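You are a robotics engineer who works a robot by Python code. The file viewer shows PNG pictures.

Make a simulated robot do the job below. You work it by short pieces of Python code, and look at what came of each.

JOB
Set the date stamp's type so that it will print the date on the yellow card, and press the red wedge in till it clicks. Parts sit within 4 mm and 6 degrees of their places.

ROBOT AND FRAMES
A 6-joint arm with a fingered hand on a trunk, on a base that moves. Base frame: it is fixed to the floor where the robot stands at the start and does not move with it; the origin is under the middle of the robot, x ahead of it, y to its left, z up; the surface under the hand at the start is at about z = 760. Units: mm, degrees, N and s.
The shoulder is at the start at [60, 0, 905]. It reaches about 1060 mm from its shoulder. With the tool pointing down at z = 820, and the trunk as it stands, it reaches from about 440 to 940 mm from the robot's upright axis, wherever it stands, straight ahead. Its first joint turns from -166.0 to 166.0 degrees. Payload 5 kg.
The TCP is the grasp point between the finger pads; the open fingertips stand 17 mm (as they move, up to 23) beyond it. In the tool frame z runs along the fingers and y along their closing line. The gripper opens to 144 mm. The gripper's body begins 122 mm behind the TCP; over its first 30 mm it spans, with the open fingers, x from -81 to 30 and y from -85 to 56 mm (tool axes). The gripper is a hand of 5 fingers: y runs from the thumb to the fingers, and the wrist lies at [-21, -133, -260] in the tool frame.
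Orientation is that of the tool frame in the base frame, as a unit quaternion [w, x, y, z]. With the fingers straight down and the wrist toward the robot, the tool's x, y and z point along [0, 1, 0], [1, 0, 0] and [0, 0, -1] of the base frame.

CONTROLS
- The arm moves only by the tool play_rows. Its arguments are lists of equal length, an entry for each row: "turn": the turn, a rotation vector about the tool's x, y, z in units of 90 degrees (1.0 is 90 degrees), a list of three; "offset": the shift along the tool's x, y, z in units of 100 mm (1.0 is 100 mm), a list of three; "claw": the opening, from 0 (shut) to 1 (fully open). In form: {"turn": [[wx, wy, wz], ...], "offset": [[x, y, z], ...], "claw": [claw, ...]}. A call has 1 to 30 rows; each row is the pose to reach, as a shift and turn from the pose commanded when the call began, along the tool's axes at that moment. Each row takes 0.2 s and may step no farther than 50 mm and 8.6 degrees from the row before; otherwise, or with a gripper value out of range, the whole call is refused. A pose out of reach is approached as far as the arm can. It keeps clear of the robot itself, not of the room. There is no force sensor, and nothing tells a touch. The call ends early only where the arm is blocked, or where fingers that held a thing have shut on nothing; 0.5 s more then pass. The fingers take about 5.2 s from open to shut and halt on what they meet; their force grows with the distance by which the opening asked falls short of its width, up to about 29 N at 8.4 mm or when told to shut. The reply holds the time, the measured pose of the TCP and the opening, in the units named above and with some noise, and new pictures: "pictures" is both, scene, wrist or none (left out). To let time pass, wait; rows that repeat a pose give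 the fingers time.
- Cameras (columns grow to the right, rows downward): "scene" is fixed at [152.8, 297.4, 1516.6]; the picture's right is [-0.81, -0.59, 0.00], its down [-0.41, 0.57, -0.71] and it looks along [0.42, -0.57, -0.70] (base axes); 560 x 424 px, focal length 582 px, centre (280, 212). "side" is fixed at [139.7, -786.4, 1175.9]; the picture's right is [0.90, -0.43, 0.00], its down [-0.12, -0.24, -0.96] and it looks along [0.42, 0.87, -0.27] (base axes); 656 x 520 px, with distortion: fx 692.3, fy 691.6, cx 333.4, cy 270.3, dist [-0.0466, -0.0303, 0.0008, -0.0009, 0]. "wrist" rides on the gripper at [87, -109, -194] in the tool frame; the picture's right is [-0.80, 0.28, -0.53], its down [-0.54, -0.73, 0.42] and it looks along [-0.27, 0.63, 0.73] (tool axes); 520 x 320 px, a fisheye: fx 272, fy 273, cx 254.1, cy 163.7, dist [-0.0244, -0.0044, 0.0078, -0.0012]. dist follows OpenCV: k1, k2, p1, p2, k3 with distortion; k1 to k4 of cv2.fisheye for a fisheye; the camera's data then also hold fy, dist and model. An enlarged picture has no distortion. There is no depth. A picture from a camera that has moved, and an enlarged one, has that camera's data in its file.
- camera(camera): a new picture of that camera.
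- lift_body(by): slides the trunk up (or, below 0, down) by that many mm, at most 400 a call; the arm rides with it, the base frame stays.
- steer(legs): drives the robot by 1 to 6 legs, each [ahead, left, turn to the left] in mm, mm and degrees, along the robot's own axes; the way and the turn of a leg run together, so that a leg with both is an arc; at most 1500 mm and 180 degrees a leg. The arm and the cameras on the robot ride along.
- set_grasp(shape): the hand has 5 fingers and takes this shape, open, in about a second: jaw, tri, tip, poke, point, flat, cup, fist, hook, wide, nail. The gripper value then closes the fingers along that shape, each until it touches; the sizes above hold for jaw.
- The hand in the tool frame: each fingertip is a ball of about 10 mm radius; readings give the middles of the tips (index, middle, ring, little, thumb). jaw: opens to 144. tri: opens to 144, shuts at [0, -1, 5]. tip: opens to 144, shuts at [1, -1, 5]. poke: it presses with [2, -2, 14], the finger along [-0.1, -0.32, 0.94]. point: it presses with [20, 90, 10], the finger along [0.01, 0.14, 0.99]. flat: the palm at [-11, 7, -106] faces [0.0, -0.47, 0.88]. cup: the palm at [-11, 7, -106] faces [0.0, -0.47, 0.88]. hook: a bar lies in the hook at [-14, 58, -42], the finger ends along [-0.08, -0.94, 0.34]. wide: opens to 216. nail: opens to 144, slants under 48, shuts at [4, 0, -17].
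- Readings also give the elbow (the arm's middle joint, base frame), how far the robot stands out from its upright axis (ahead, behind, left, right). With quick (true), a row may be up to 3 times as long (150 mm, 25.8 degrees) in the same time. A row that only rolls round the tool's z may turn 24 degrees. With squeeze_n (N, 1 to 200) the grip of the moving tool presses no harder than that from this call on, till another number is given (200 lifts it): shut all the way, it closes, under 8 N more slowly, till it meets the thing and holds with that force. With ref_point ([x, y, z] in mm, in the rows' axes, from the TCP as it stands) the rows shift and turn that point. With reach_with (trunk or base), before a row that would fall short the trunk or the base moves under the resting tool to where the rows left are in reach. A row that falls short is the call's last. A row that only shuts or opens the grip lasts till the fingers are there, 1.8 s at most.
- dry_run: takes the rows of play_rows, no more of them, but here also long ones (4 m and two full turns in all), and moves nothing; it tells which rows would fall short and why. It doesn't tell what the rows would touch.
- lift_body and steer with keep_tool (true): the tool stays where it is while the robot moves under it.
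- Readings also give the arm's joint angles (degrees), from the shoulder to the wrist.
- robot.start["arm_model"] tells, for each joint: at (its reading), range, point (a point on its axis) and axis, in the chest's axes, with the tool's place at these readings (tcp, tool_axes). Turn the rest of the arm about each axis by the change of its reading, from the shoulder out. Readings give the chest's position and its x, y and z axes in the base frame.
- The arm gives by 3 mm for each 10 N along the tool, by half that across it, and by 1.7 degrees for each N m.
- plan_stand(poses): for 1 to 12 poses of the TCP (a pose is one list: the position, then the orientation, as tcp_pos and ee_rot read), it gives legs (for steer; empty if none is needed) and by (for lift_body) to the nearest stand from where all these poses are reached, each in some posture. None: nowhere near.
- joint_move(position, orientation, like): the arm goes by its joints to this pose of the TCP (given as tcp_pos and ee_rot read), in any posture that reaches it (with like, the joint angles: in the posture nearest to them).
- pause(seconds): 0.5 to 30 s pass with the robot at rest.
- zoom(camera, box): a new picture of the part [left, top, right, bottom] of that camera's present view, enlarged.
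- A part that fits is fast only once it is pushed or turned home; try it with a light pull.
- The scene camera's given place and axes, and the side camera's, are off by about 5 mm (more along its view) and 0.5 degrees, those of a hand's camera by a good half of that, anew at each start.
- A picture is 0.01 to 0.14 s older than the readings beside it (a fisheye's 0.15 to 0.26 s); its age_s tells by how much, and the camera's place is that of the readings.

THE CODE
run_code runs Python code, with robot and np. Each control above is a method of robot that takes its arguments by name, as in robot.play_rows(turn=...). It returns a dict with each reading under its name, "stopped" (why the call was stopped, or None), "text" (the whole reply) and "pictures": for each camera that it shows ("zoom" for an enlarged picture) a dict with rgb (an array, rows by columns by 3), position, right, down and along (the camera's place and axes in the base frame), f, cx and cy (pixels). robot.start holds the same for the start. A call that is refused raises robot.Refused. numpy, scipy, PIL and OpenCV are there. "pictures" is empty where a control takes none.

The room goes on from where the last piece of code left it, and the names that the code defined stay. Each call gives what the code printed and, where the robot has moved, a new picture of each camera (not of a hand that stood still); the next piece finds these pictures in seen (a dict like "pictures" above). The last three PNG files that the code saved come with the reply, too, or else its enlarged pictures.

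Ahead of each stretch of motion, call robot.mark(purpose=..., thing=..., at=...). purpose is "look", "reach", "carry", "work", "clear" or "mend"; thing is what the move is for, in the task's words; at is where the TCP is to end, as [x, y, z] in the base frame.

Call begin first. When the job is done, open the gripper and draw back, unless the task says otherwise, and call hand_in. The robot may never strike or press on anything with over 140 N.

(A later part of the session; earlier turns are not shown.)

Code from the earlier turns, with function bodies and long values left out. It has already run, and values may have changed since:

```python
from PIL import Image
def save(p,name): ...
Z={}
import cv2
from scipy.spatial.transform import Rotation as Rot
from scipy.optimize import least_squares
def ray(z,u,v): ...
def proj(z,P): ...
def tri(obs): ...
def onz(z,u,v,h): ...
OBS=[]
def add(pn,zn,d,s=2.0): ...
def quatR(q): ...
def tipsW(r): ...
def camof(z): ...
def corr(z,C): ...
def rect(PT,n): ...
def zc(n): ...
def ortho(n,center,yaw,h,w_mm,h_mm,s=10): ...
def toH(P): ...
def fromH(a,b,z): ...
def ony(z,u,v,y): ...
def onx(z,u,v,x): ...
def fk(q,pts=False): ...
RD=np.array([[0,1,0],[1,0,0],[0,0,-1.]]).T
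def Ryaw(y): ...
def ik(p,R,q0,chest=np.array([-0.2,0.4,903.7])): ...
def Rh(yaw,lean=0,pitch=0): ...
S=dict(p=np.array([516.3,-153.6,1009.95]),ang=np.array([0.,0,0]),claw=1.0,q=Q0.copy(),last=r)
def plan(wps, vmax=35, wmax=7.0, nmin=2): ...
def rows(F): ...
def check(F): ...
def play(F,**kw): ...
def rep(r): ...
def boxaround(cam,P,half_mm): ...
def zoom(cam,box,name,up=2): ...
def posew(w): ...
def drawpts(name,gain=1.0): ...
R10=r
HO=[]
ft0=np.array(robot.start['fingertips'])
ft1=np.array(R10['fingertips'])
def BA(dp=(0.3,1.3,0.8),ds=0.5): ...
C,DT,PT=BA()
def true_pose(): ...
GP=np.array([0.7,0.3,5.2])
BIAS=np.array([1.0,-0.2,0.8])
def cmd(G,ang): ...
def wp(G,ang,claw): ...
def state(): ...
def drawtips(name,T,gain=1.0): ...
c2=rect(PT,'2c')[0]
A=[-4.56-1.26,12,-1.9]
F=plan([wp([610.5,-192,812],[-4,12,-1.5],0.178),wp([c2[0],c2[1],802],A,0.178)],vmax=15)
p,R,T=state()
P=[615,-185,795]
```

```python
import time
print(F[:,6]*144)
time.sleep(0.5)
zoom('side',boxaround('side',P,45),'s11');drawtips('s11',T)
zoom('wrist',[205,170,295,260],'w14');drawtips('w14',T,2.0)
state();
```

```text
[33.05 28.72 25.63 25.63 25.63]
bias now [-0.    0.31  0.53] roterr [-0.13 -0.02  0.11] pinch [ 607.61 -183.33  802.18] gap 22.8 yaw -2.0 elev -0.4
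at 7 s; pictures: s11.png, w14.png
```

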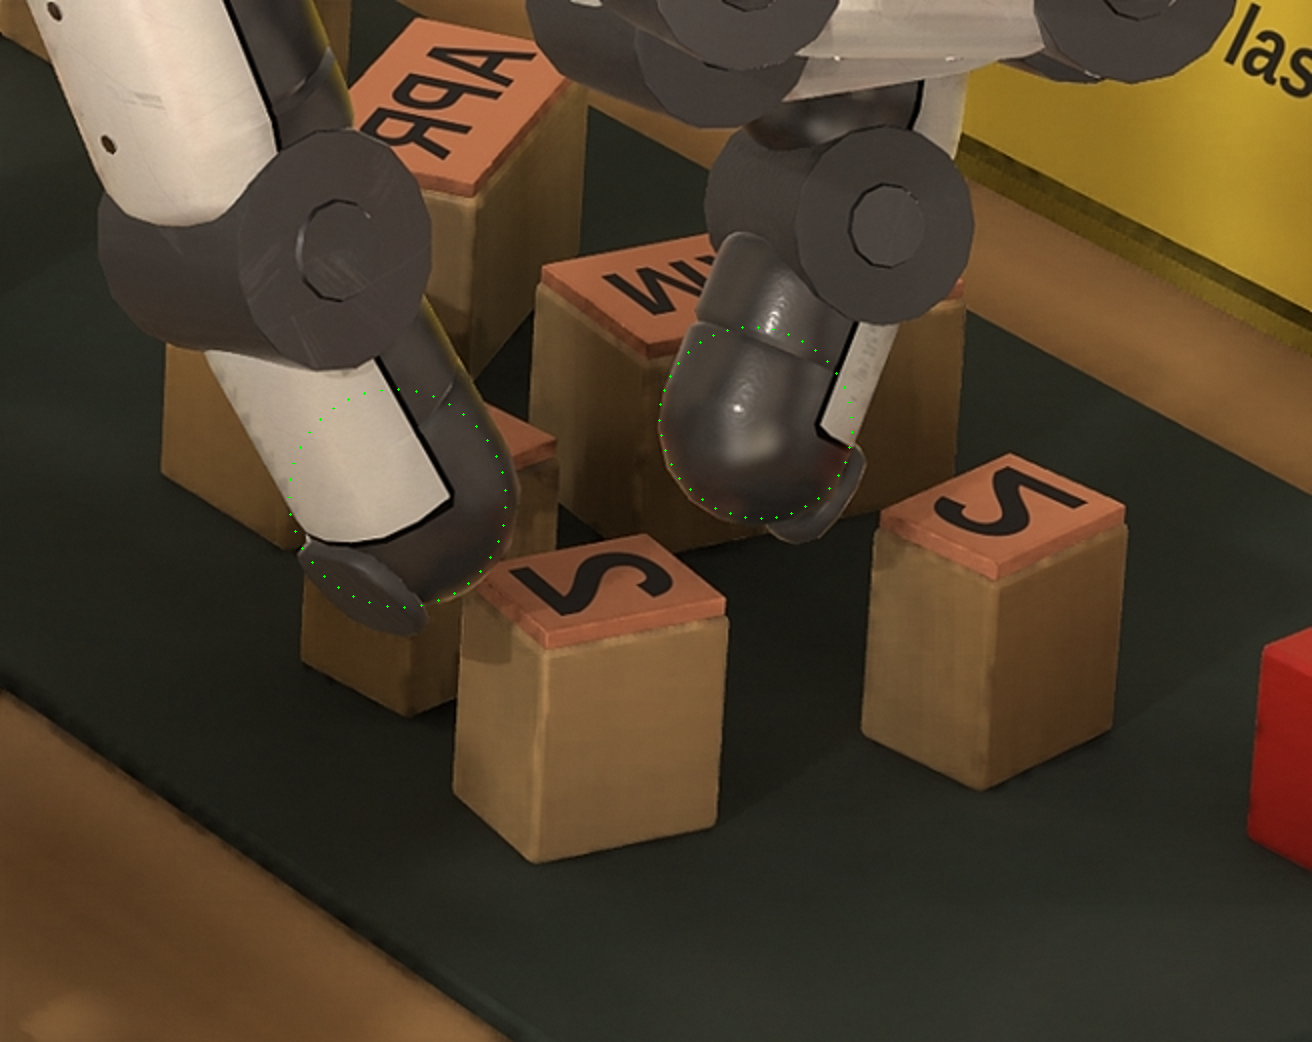

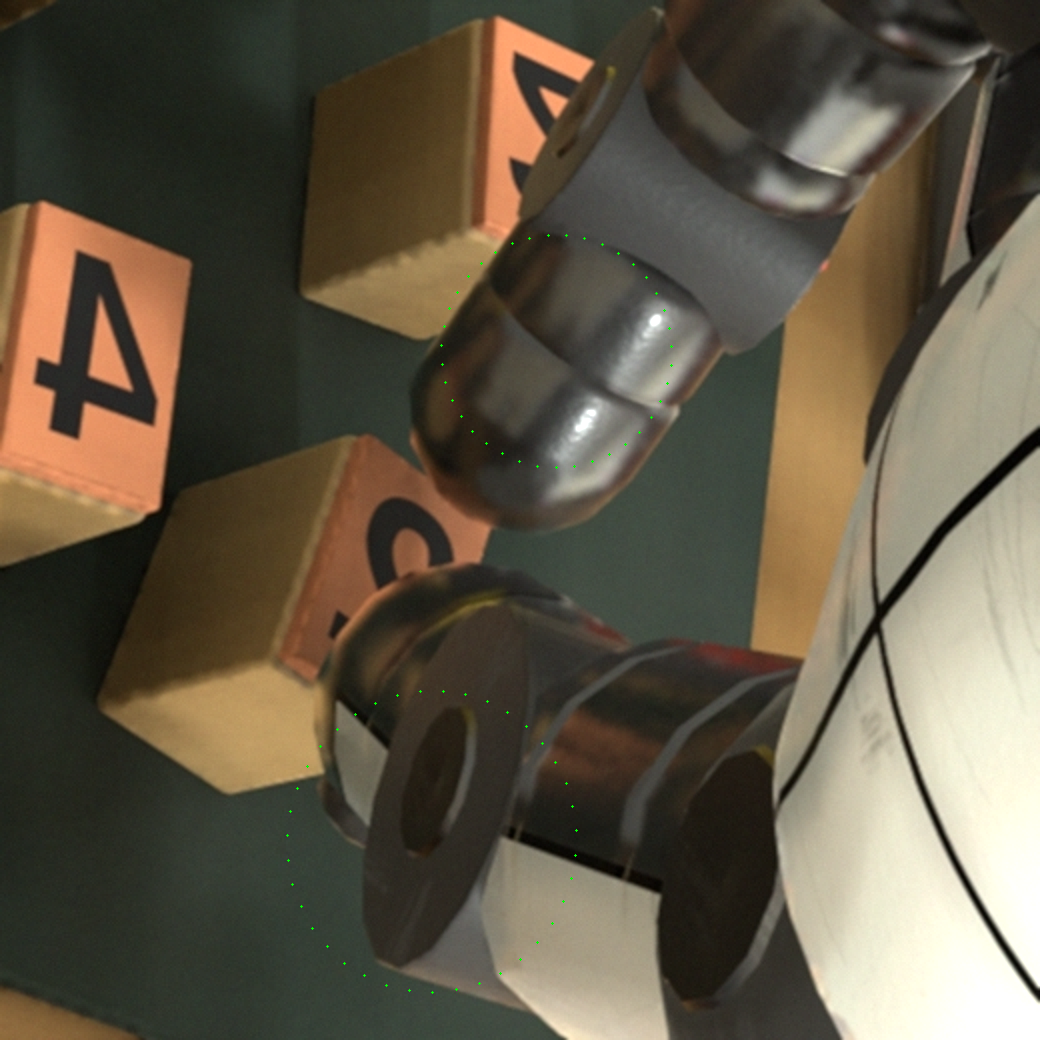

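```python
GP=np.array([1.2,-0.2,4.7]); BIAS=np.array([0.2,0.2,0.6])
A=[-7.8,4,-1.9]
F=plan([wp([c2[0],c2[1],801],A,0.178)],vmax=15);F[:,6]=0.178
r=play(F);p,R,T=state()
zoom('side',boxaround('side',P,45),'s11');drawtips('s11',T)
zoom('scene',boxaround('scene',P,45),'c11');drawtips('c11',T)
zoom('wrist',[205,170,295,260],'w14');drawtips('w14',T,2.0)
```

```text
t 8.8 cmd [ 609.02 -185.77  805.18] [-7.8  4.  -1.9] err [ 0.58 -0.53  0.02] rot err [-0.1   0.02  0.24] w 24.9
 tips tool [4.0, 22.4, 6.3] [0.1, -23.8, 4.1] world [ 632.47 -185.77  799.37] [ 586.13 -183.38  800.32] q [22.6, 5.8, 0.0, 117.1, 13.3, 22.3, -37.7] chest [0.1, 0.3, 903.6]
bias now [ 1.22 -0.17  0.51] roterr [-0.01 -0.01  0.2 ] pinch [ 610.5  -184.24  800.33] gap 26.1 yaw -3.0 elev -1.1
at 9 s; pictures: scene, wrist, side, s11.png, c11.png, w14.png
```

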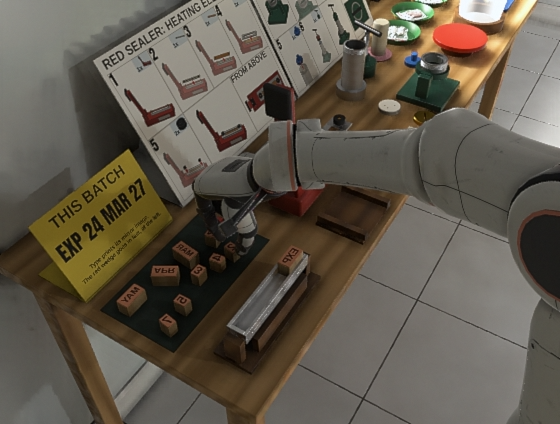

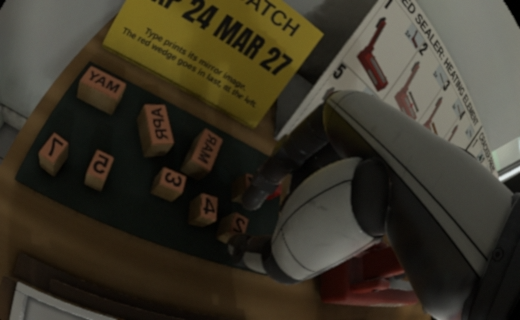

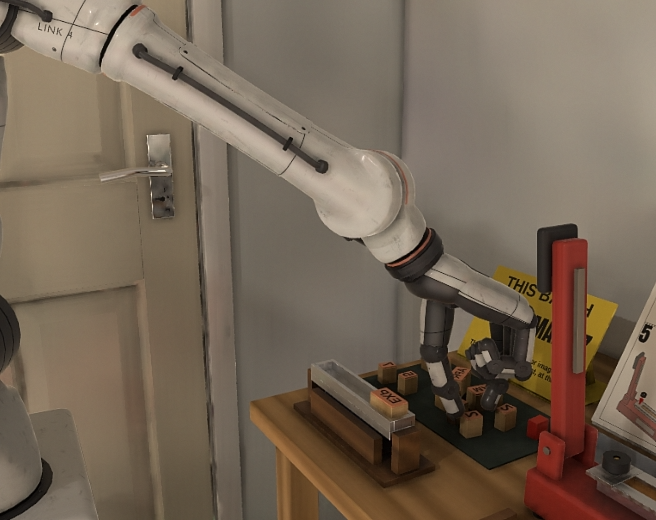

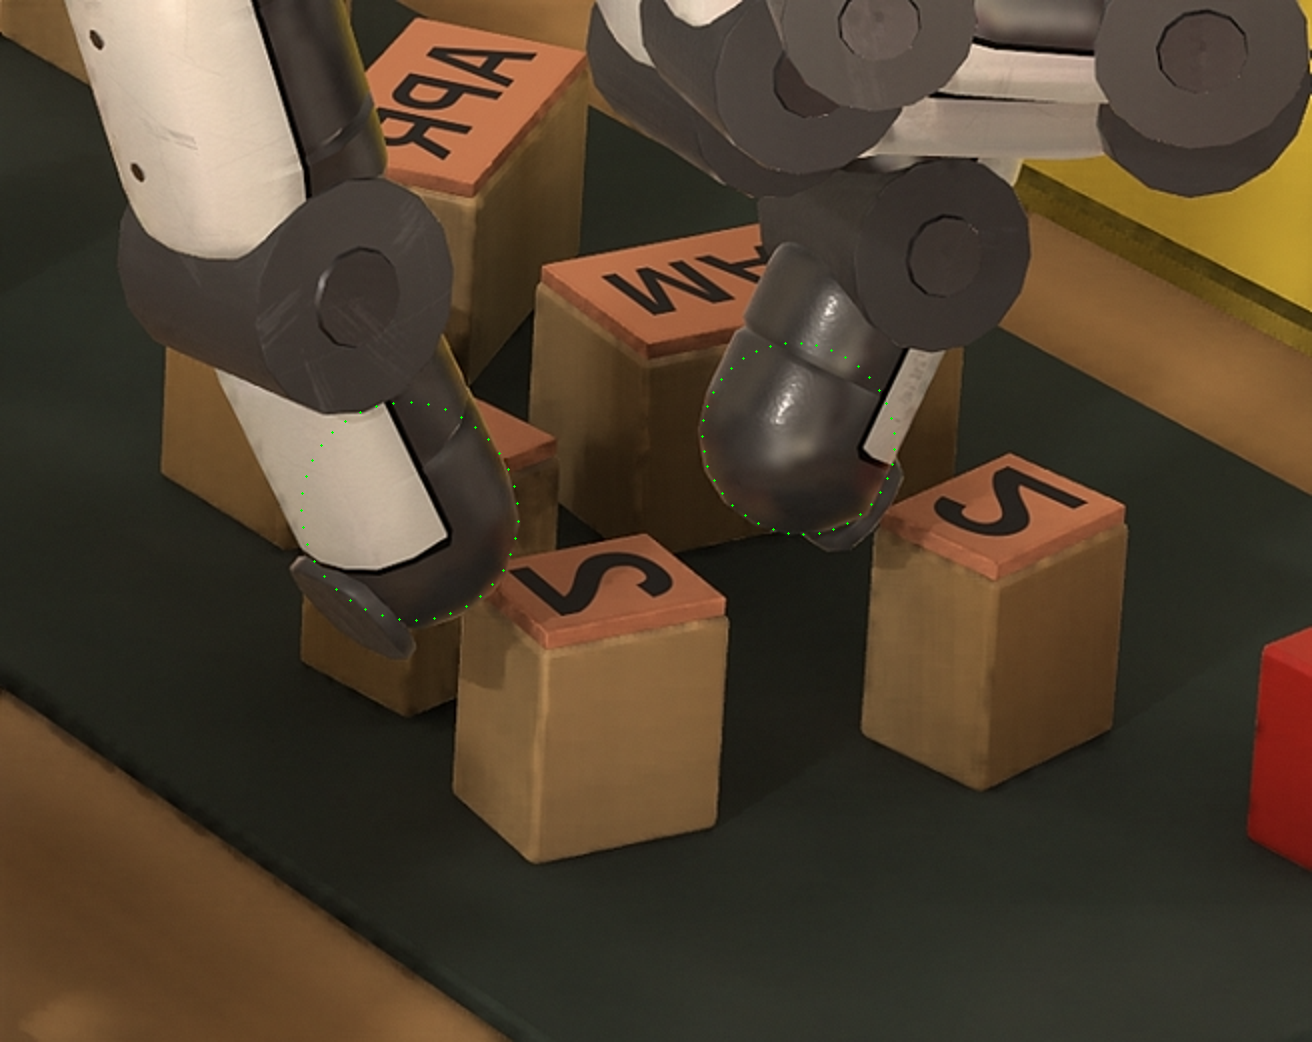

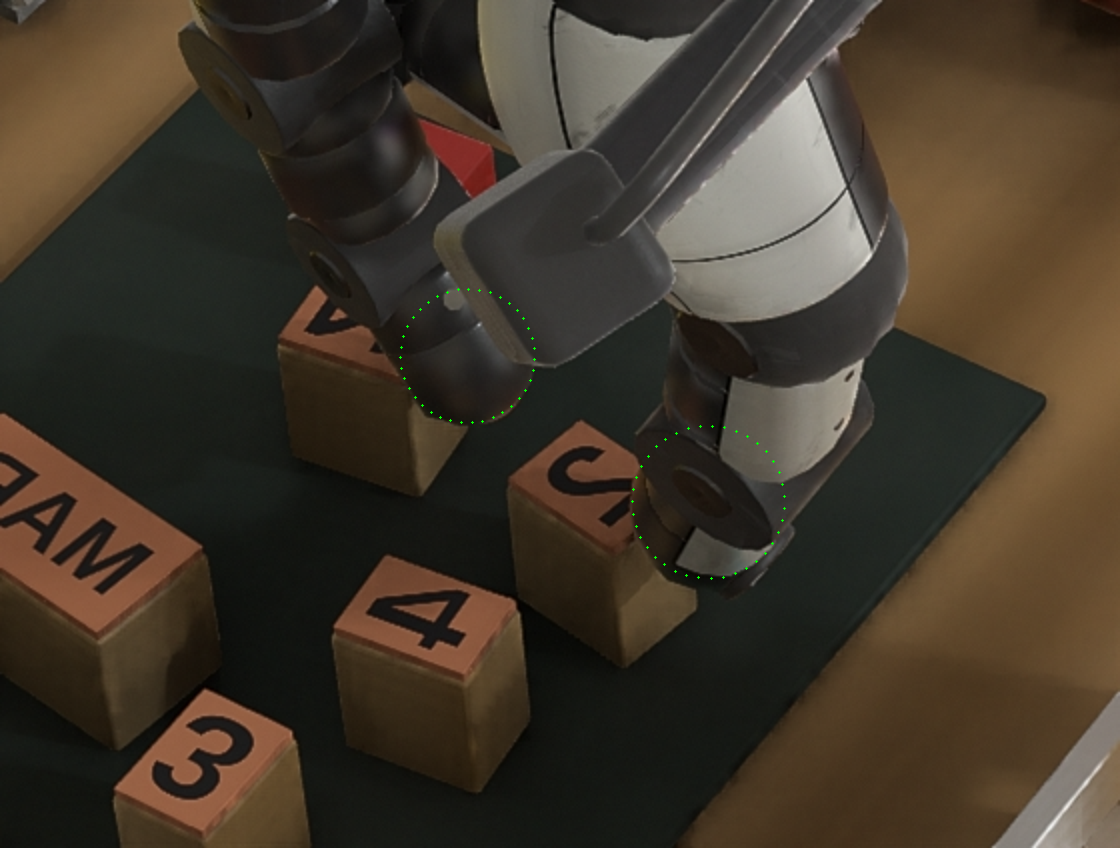

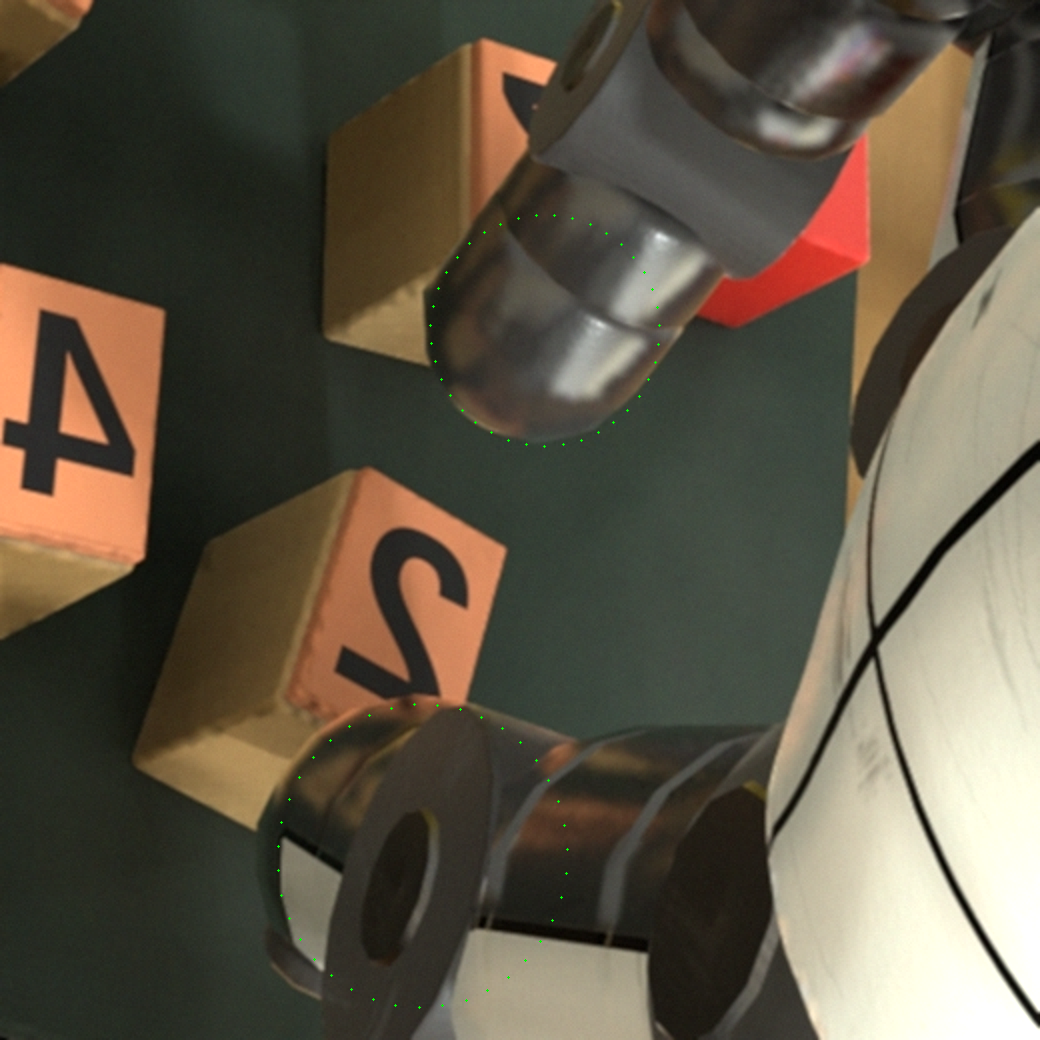

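```python
GP=np.array([2.05,-0.15,5.2]); BIAS=np.array([1.0,-0.1,0.55])
A=[-9.2,4,-2.8]
F=plan([wp([608.5,-184.8,795],A,0.178),wp([608.5,-184.8,783],A,0.178)],vmax=6);F[:,6]=0.178
r=play(F);p,R,T=state()
P=[615,-185,785]
zoom('side',boxaround('side',P,45),'s11');drawtips('s11',T)
zoom('wrist',[205,170,295,260],'w14');drawtips('w14',T,2.0)
```

```text
t 10.0 cmd [ 607.12 -186.34  787.78] [-9.2  4.  -2.8] err [-1.22  0.14  1.02] rot err [-0.26 -0.19 -0.12] w 24.9
 tips tool [4.0, 22.4, 6.3] [0.1, -23.8, 4.1] world [ 628.89 -186.4   783.42] [ 582.63 -182.59  783.45] q [22.4, 6.3, 0.0, 119.7, 16.1, 17.5, -36.9] chest [0.1, 0.3, 903.6]
bias now [ 0.77 -1.55 -1.02] roterr [-0.12 -0.19 -0.09] pinch [ 608.29 -186.22  781.4 ] gap 26.1 yaw -4.7 elev -0.1
at 10 s; pictures: scene, wrist, side, s11.png, w14.png
```

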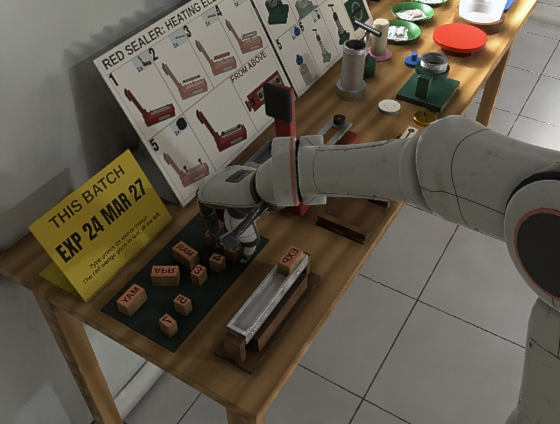

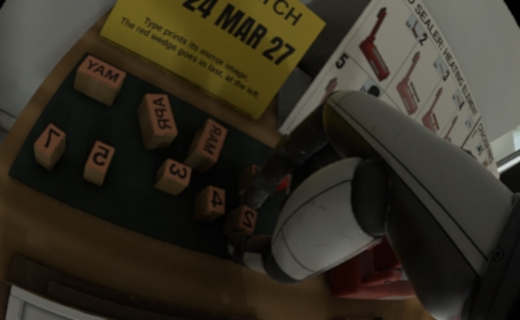

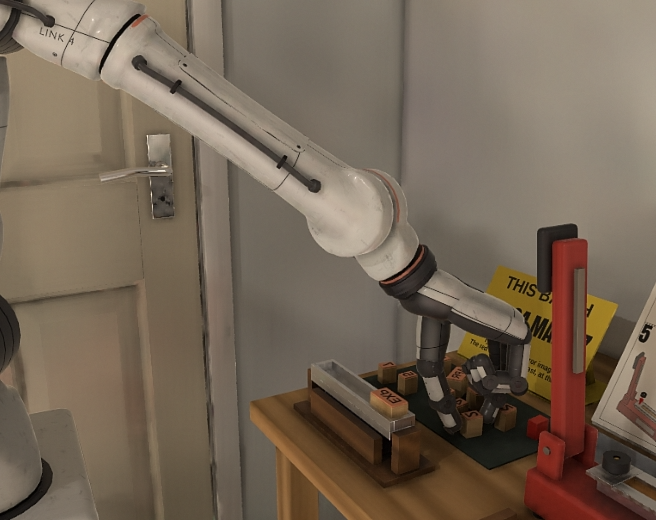

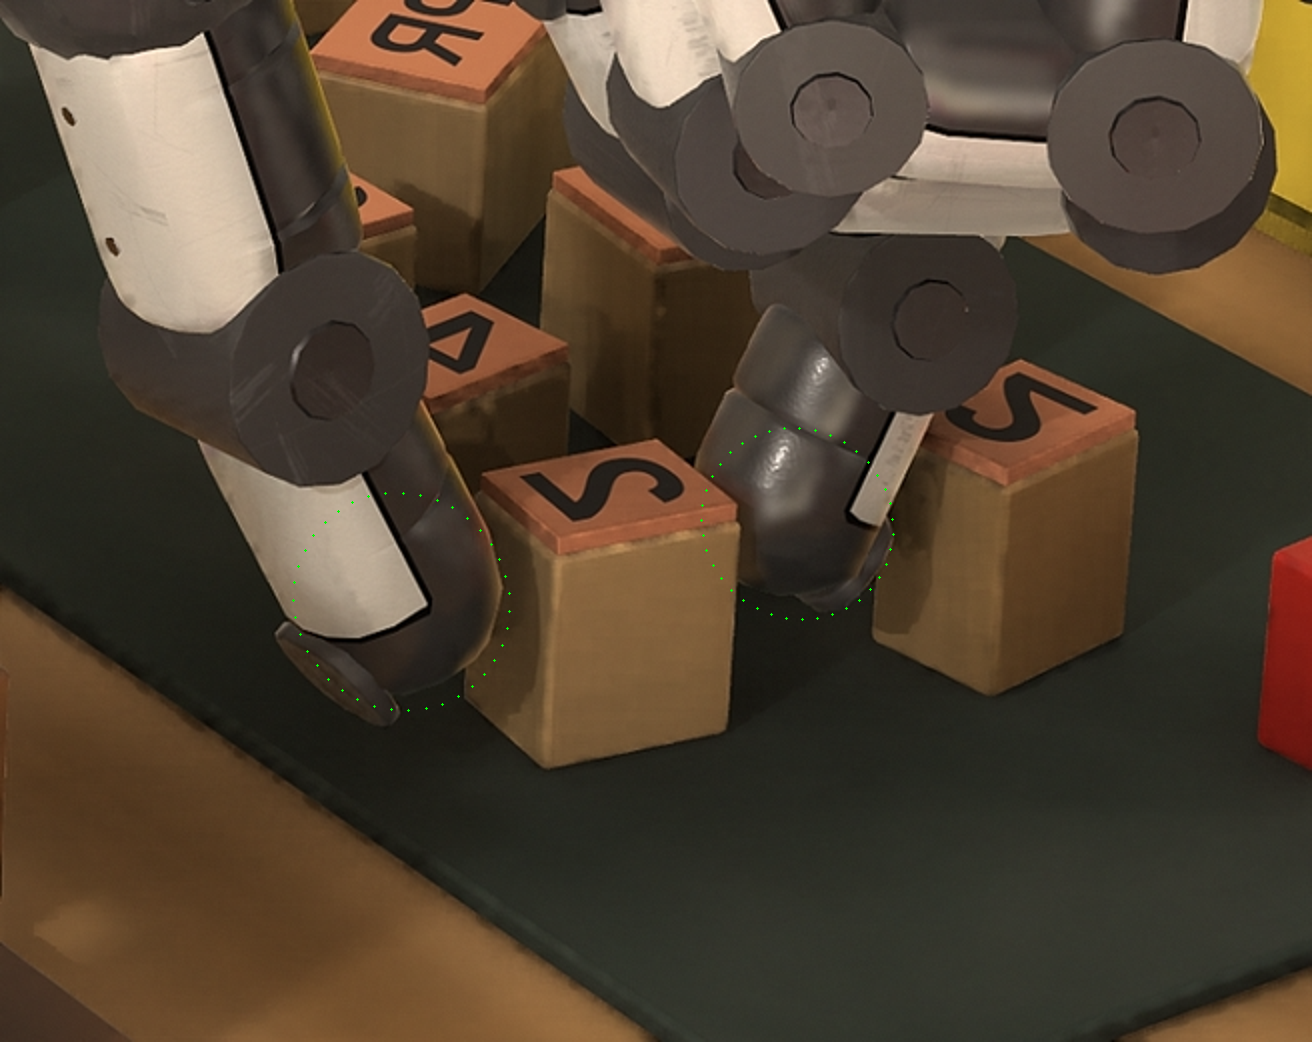

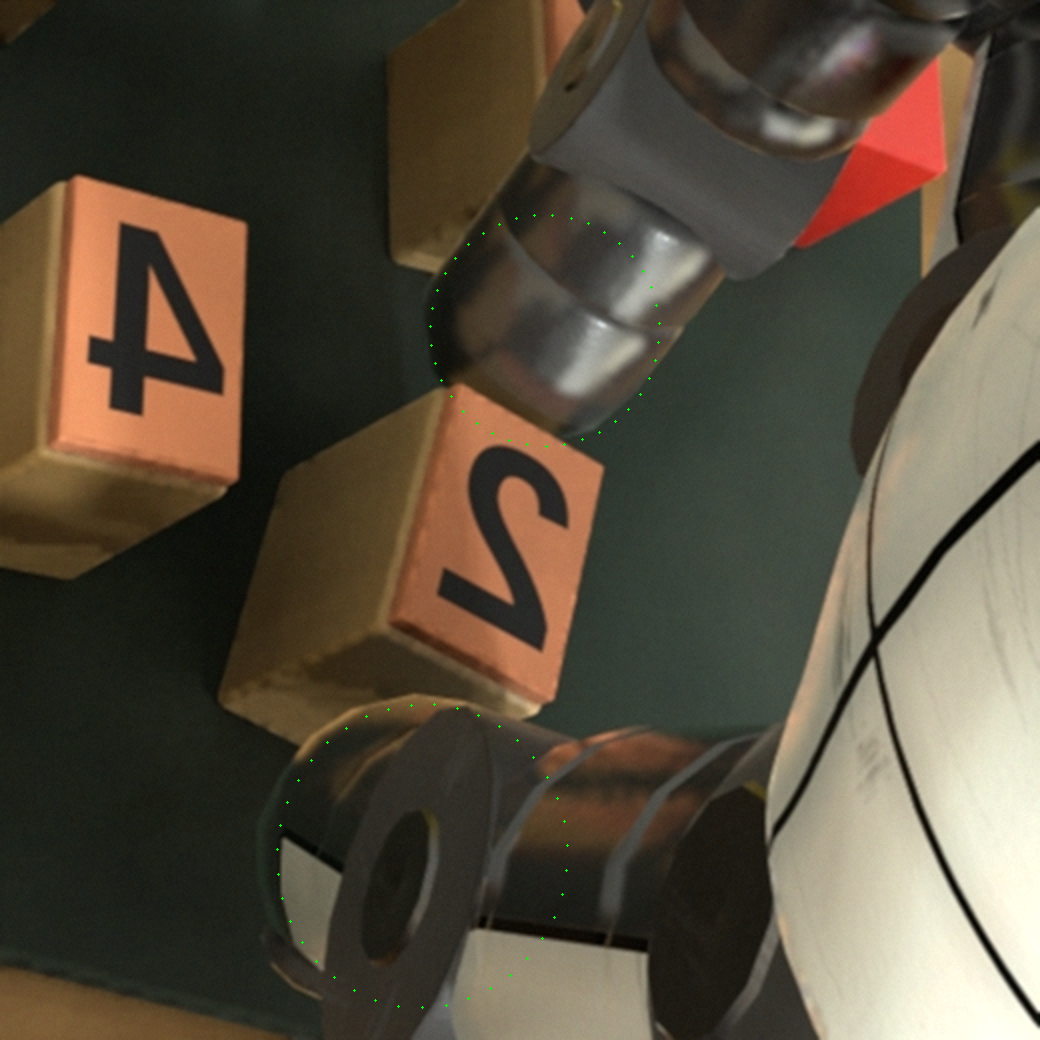

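```python
def grip(claw,n=1,**kw):
    return play(np.array([np.r_[S['p'],S['ang'],claw]]*n),**kw)
r=grip(0,squeeze_n=9);p,R,T=state()
zoom('side',boxaround('side',P,45),'s11');drawtips('s11',T)
zoom('wrist',[205,170,295,260],'w14');drawtips('w14',T,2.0)
```

```text
t 11.1 cmd [ 607.12 -186.34  787.78] [-9.2  4.  -2.8] err [-1.12  0.14  1.22] rot err [-0.26 -0.19 -0.12] w 17.2
 tips tool [2.4, 19.2, 6.0] [-0.4, -19.1, 3.6] world [ 625.56 -187.43  783.86] [ 587.26 -183.8   784.43] q [22.4, 6.2, 0.0, 119.6, 16.1, 17.5, -36.9] chest [0.1, 0.2, 903.6]
bias now [ 0.88 -1.56 -0.81] roterr [-0.12 -0.2  -0.1 ] pinch [ 608.96 -187.35  782.12] gap 18.2 yaw -5.4 elev -0.9
at 11 s; pictures: scene, wrist, side, s11.png, w14.png
```

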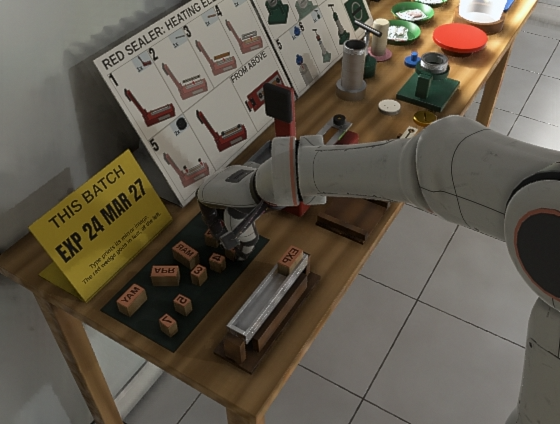

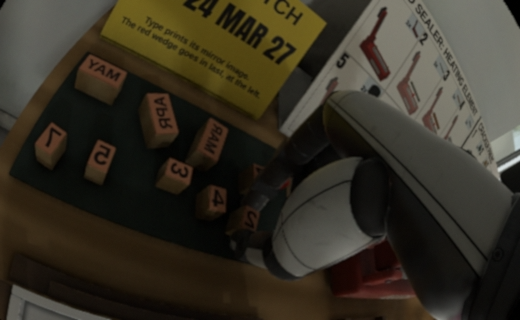

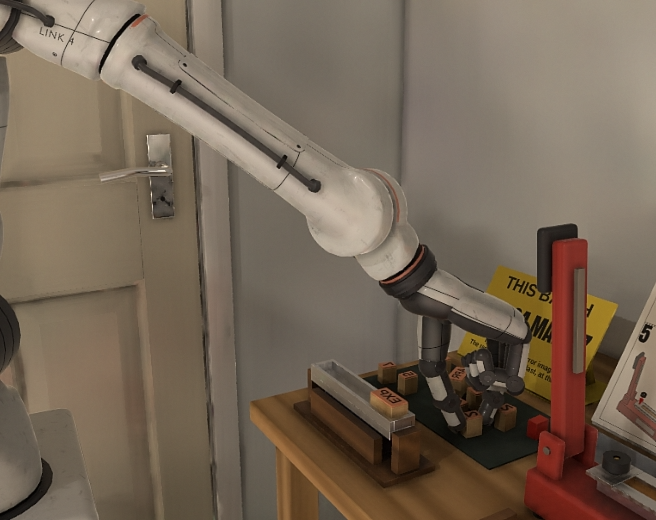

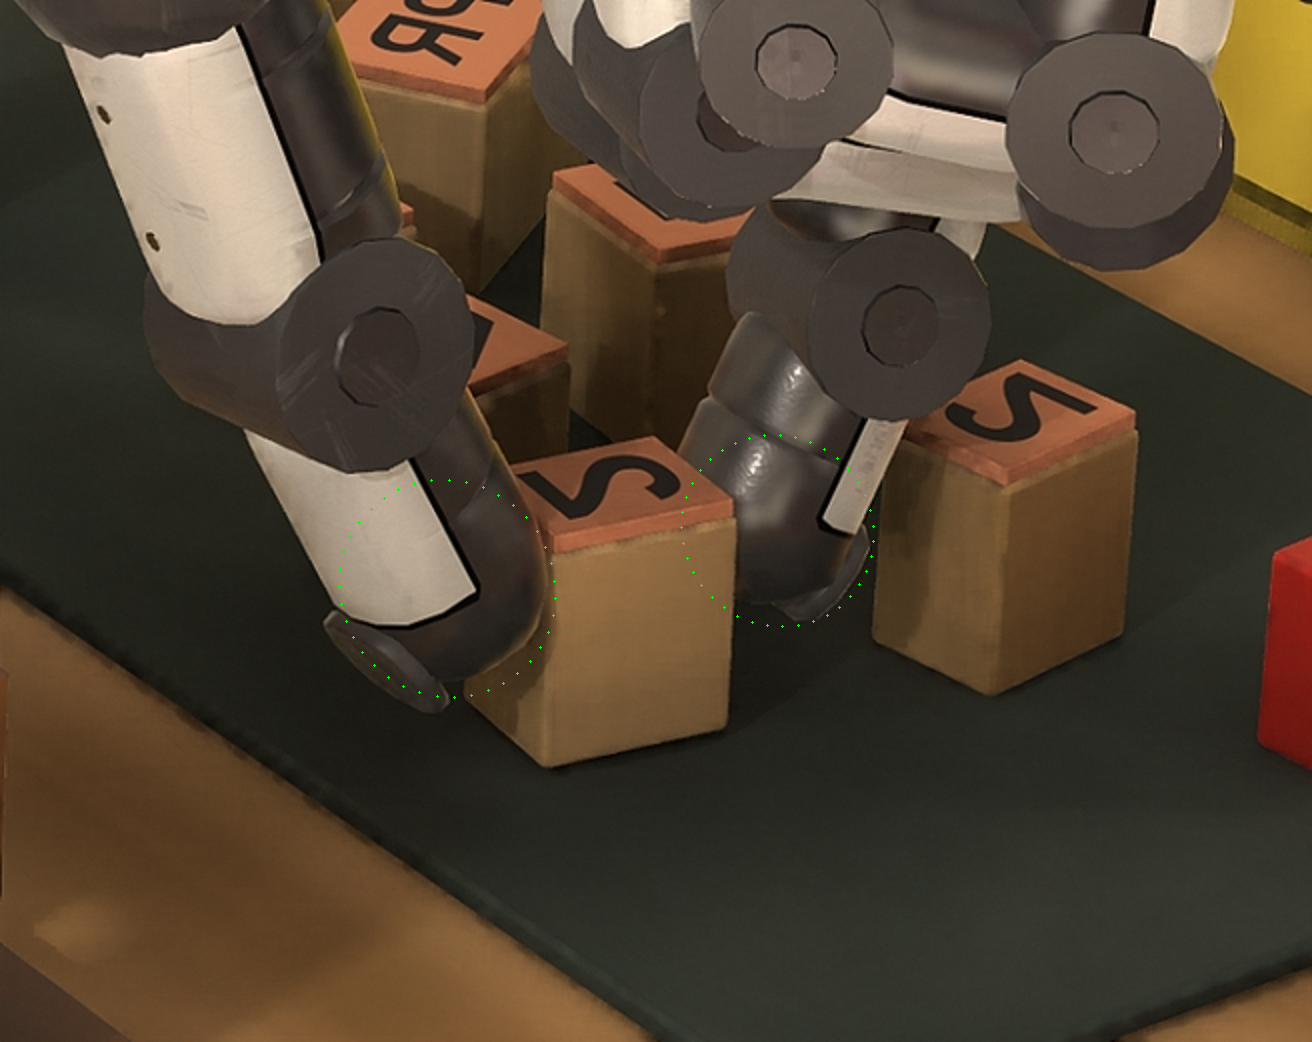

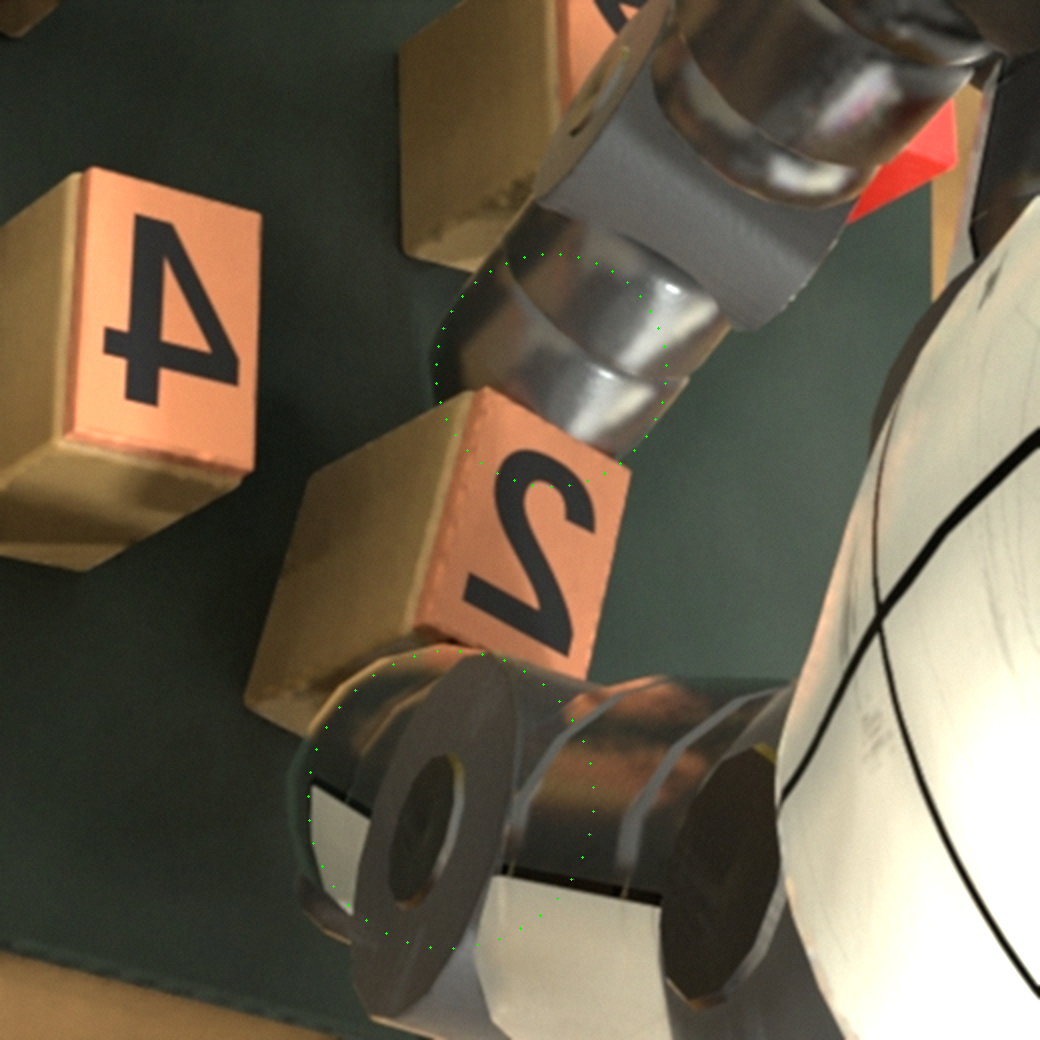

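```python
Hc,_,_,y1,y2=rect(PT,'H'); HY=4.6
hx=np.array([np.cos(np.radians(HY)),np.sin(np.radians(HY)),0]); hy=np.array([-hx[1],hx[0],0])
print([toH(PT[k]) for k in ('H_FL','H_FR','H_NL','H_NR')])
RIM=825.3;FLOOR=813.4;MAT=762.55
def Rp(yaw,lean=0,pitch=0): return Rh(yaw,lean,pitch)@RD.T
def angs(Rtool):
    y,pi,ro=Rot.from_matrix(Rtool@RD.T).as_euler('ZYX',degrees=True)
    y+=360*np.round((S['ang'][0]-y)/360)
    return np.array([y,-ro,pi])
HELD={}
def hold(pb,Rpiece,dims):
    R=Rh(*S['ang']);HELD.update(t=R.T@(np.array(pb)-S['p']),R=R.T@Rpiece,dims=dims)
def pw(pb,Rpiece,claw=0,yawnear=None):
    R=Rpiece@HELD['R'].T; a=angs(R)
    if yawnear is not None: a[0]+=360*np.round((yawnear-a[0])/360)
    return (np.array(pb)-R@HELD['t'],a,claw)
def held_pose():
    R=Rh(*S['ang']);return S['p']+R@HELD['t'],R@HELD['R']
def corners(dims):
    a,b,h=dims;o={}
    wedge=h<24
    for k,(i,j) in dict(FL=(1,1),FR=(1,-1),NR=(-1,-1),NL=(-1,1)).items():
        e=0.25 if wedge else 0.58
        o[k]=np.array([i*(a/2-e),j*(b/2-e),h]); o['b'+k]=np.array([i*(a/2-.25),j*(b/2-.25),0.25])
    return o
def drawbox(name,pb,R,dims,gain=1.0,pr=True):
    z=zc(name);im=np.clip(z['rgb']*float(gain),0,255).astype('uint8');s=name+': '
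    for k,c in corners(dims).items():
        u,v=proj(z,pb+R@c)[0];cv2.circle(im,(int(u),int(v)),2,(0,255,0),-1);s+='%s %d %d; '%(k,u,v)
    for b in np.arange(-20,146,4.):
        for a in (-11.45,11.25):
            u,v=proj(z,fromH(a,b,RIM))[0];cv2.circle(im,(int(u),int(v)),1,(0,255,255),-1)
    if pr: print(s)
    Image.fromarray(im).save(name+'.png')
def lookheld(wrist=True):
    pb,R=held_pose();P=pb+[0,0,10]
    zoom('side',boxaround('side',P,30),'sh');drawbox('sh',pb,R,HELD['dims'])
    zoom('scene',boxaround('scene',P,30),'ch',3);drawbox('ch',pb,R,HELD['dims'],1.3)
    if wrist: zoom('wrist',[195,180,285,270],'wh');drawbox('wh',pb,R,HELD['dims'],1.5)
hold([609.2,-184.7,MAT],Rp(-4.56),(22,16,26))
tgt=fromH(-0.1,32.5,RIM+3)
robot.mark(purpose='carry',thing='type 2',at=pw(fromH(0,29.2,FLOOR+1),Rp(HY))[0].round(1).tolist())
F=plan([pw([608,-184.7,MAT+32],Rp(-4.56)),pw([560,-172,RIM+20],Rp(0)),pw(tgt+[8,-1,17],Rp(HY)),pw(tgt,Rp(HY))],vmax=25)
r=play(F);state();lookheld()
```

```text
[array([ 15.86, 149.4 , 825.22]), array([ 15.82, -27.18, 825.28]), array([-16.3 , 149.09, 825.26]), array([-16.05, -26.75, 825.31])]
t 13.6 cmd [ 487.27 -158.98  853.53] [-0.04  4.   -2.8 ] err [-1.47 -0.12  0.87] rot err [ 0.03 -0.04  0.06] w 17.8
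 tips tool [1.0, 18.5, 5.3] [-0.8, -18.8, 3.9] world [ 504.54 -158.46  849.97] [ 467.21 -160.17  849.64] q [30.0, -16.2, 0.0, 132.4, 23.2, 35.4, -63.6] chest [-0.3, 0.4, 903.6]
bias now [1.97 0.66 1.02] roterr [ 0.08 -0.01 -0.02] pinch [ 489.86 -158.51  849.95] gap 17.1 yaw 2.5 elev 0.5
sh: FL 706 318; bFL 702 560; FR 792 374; bFR 791 621; NR 608 420; bNR 603 672; NL 523 363; bNL 515 609; 
ch: FL 699 529; bFL 697 724; FR 790 417; bFR 791 607; NR 998 513; bNR 1001 705; NL 908 626; bNL 909 824; 
wh: FL 601 283; bFL 427 370; FR 742 364; bFR 567 447; NR 694 595; bNR 512 673; NL 544 516; bNL 362 597;
at 14 s; pictures: scene, wrist, side, sh.png, ch.png, wh.png
```

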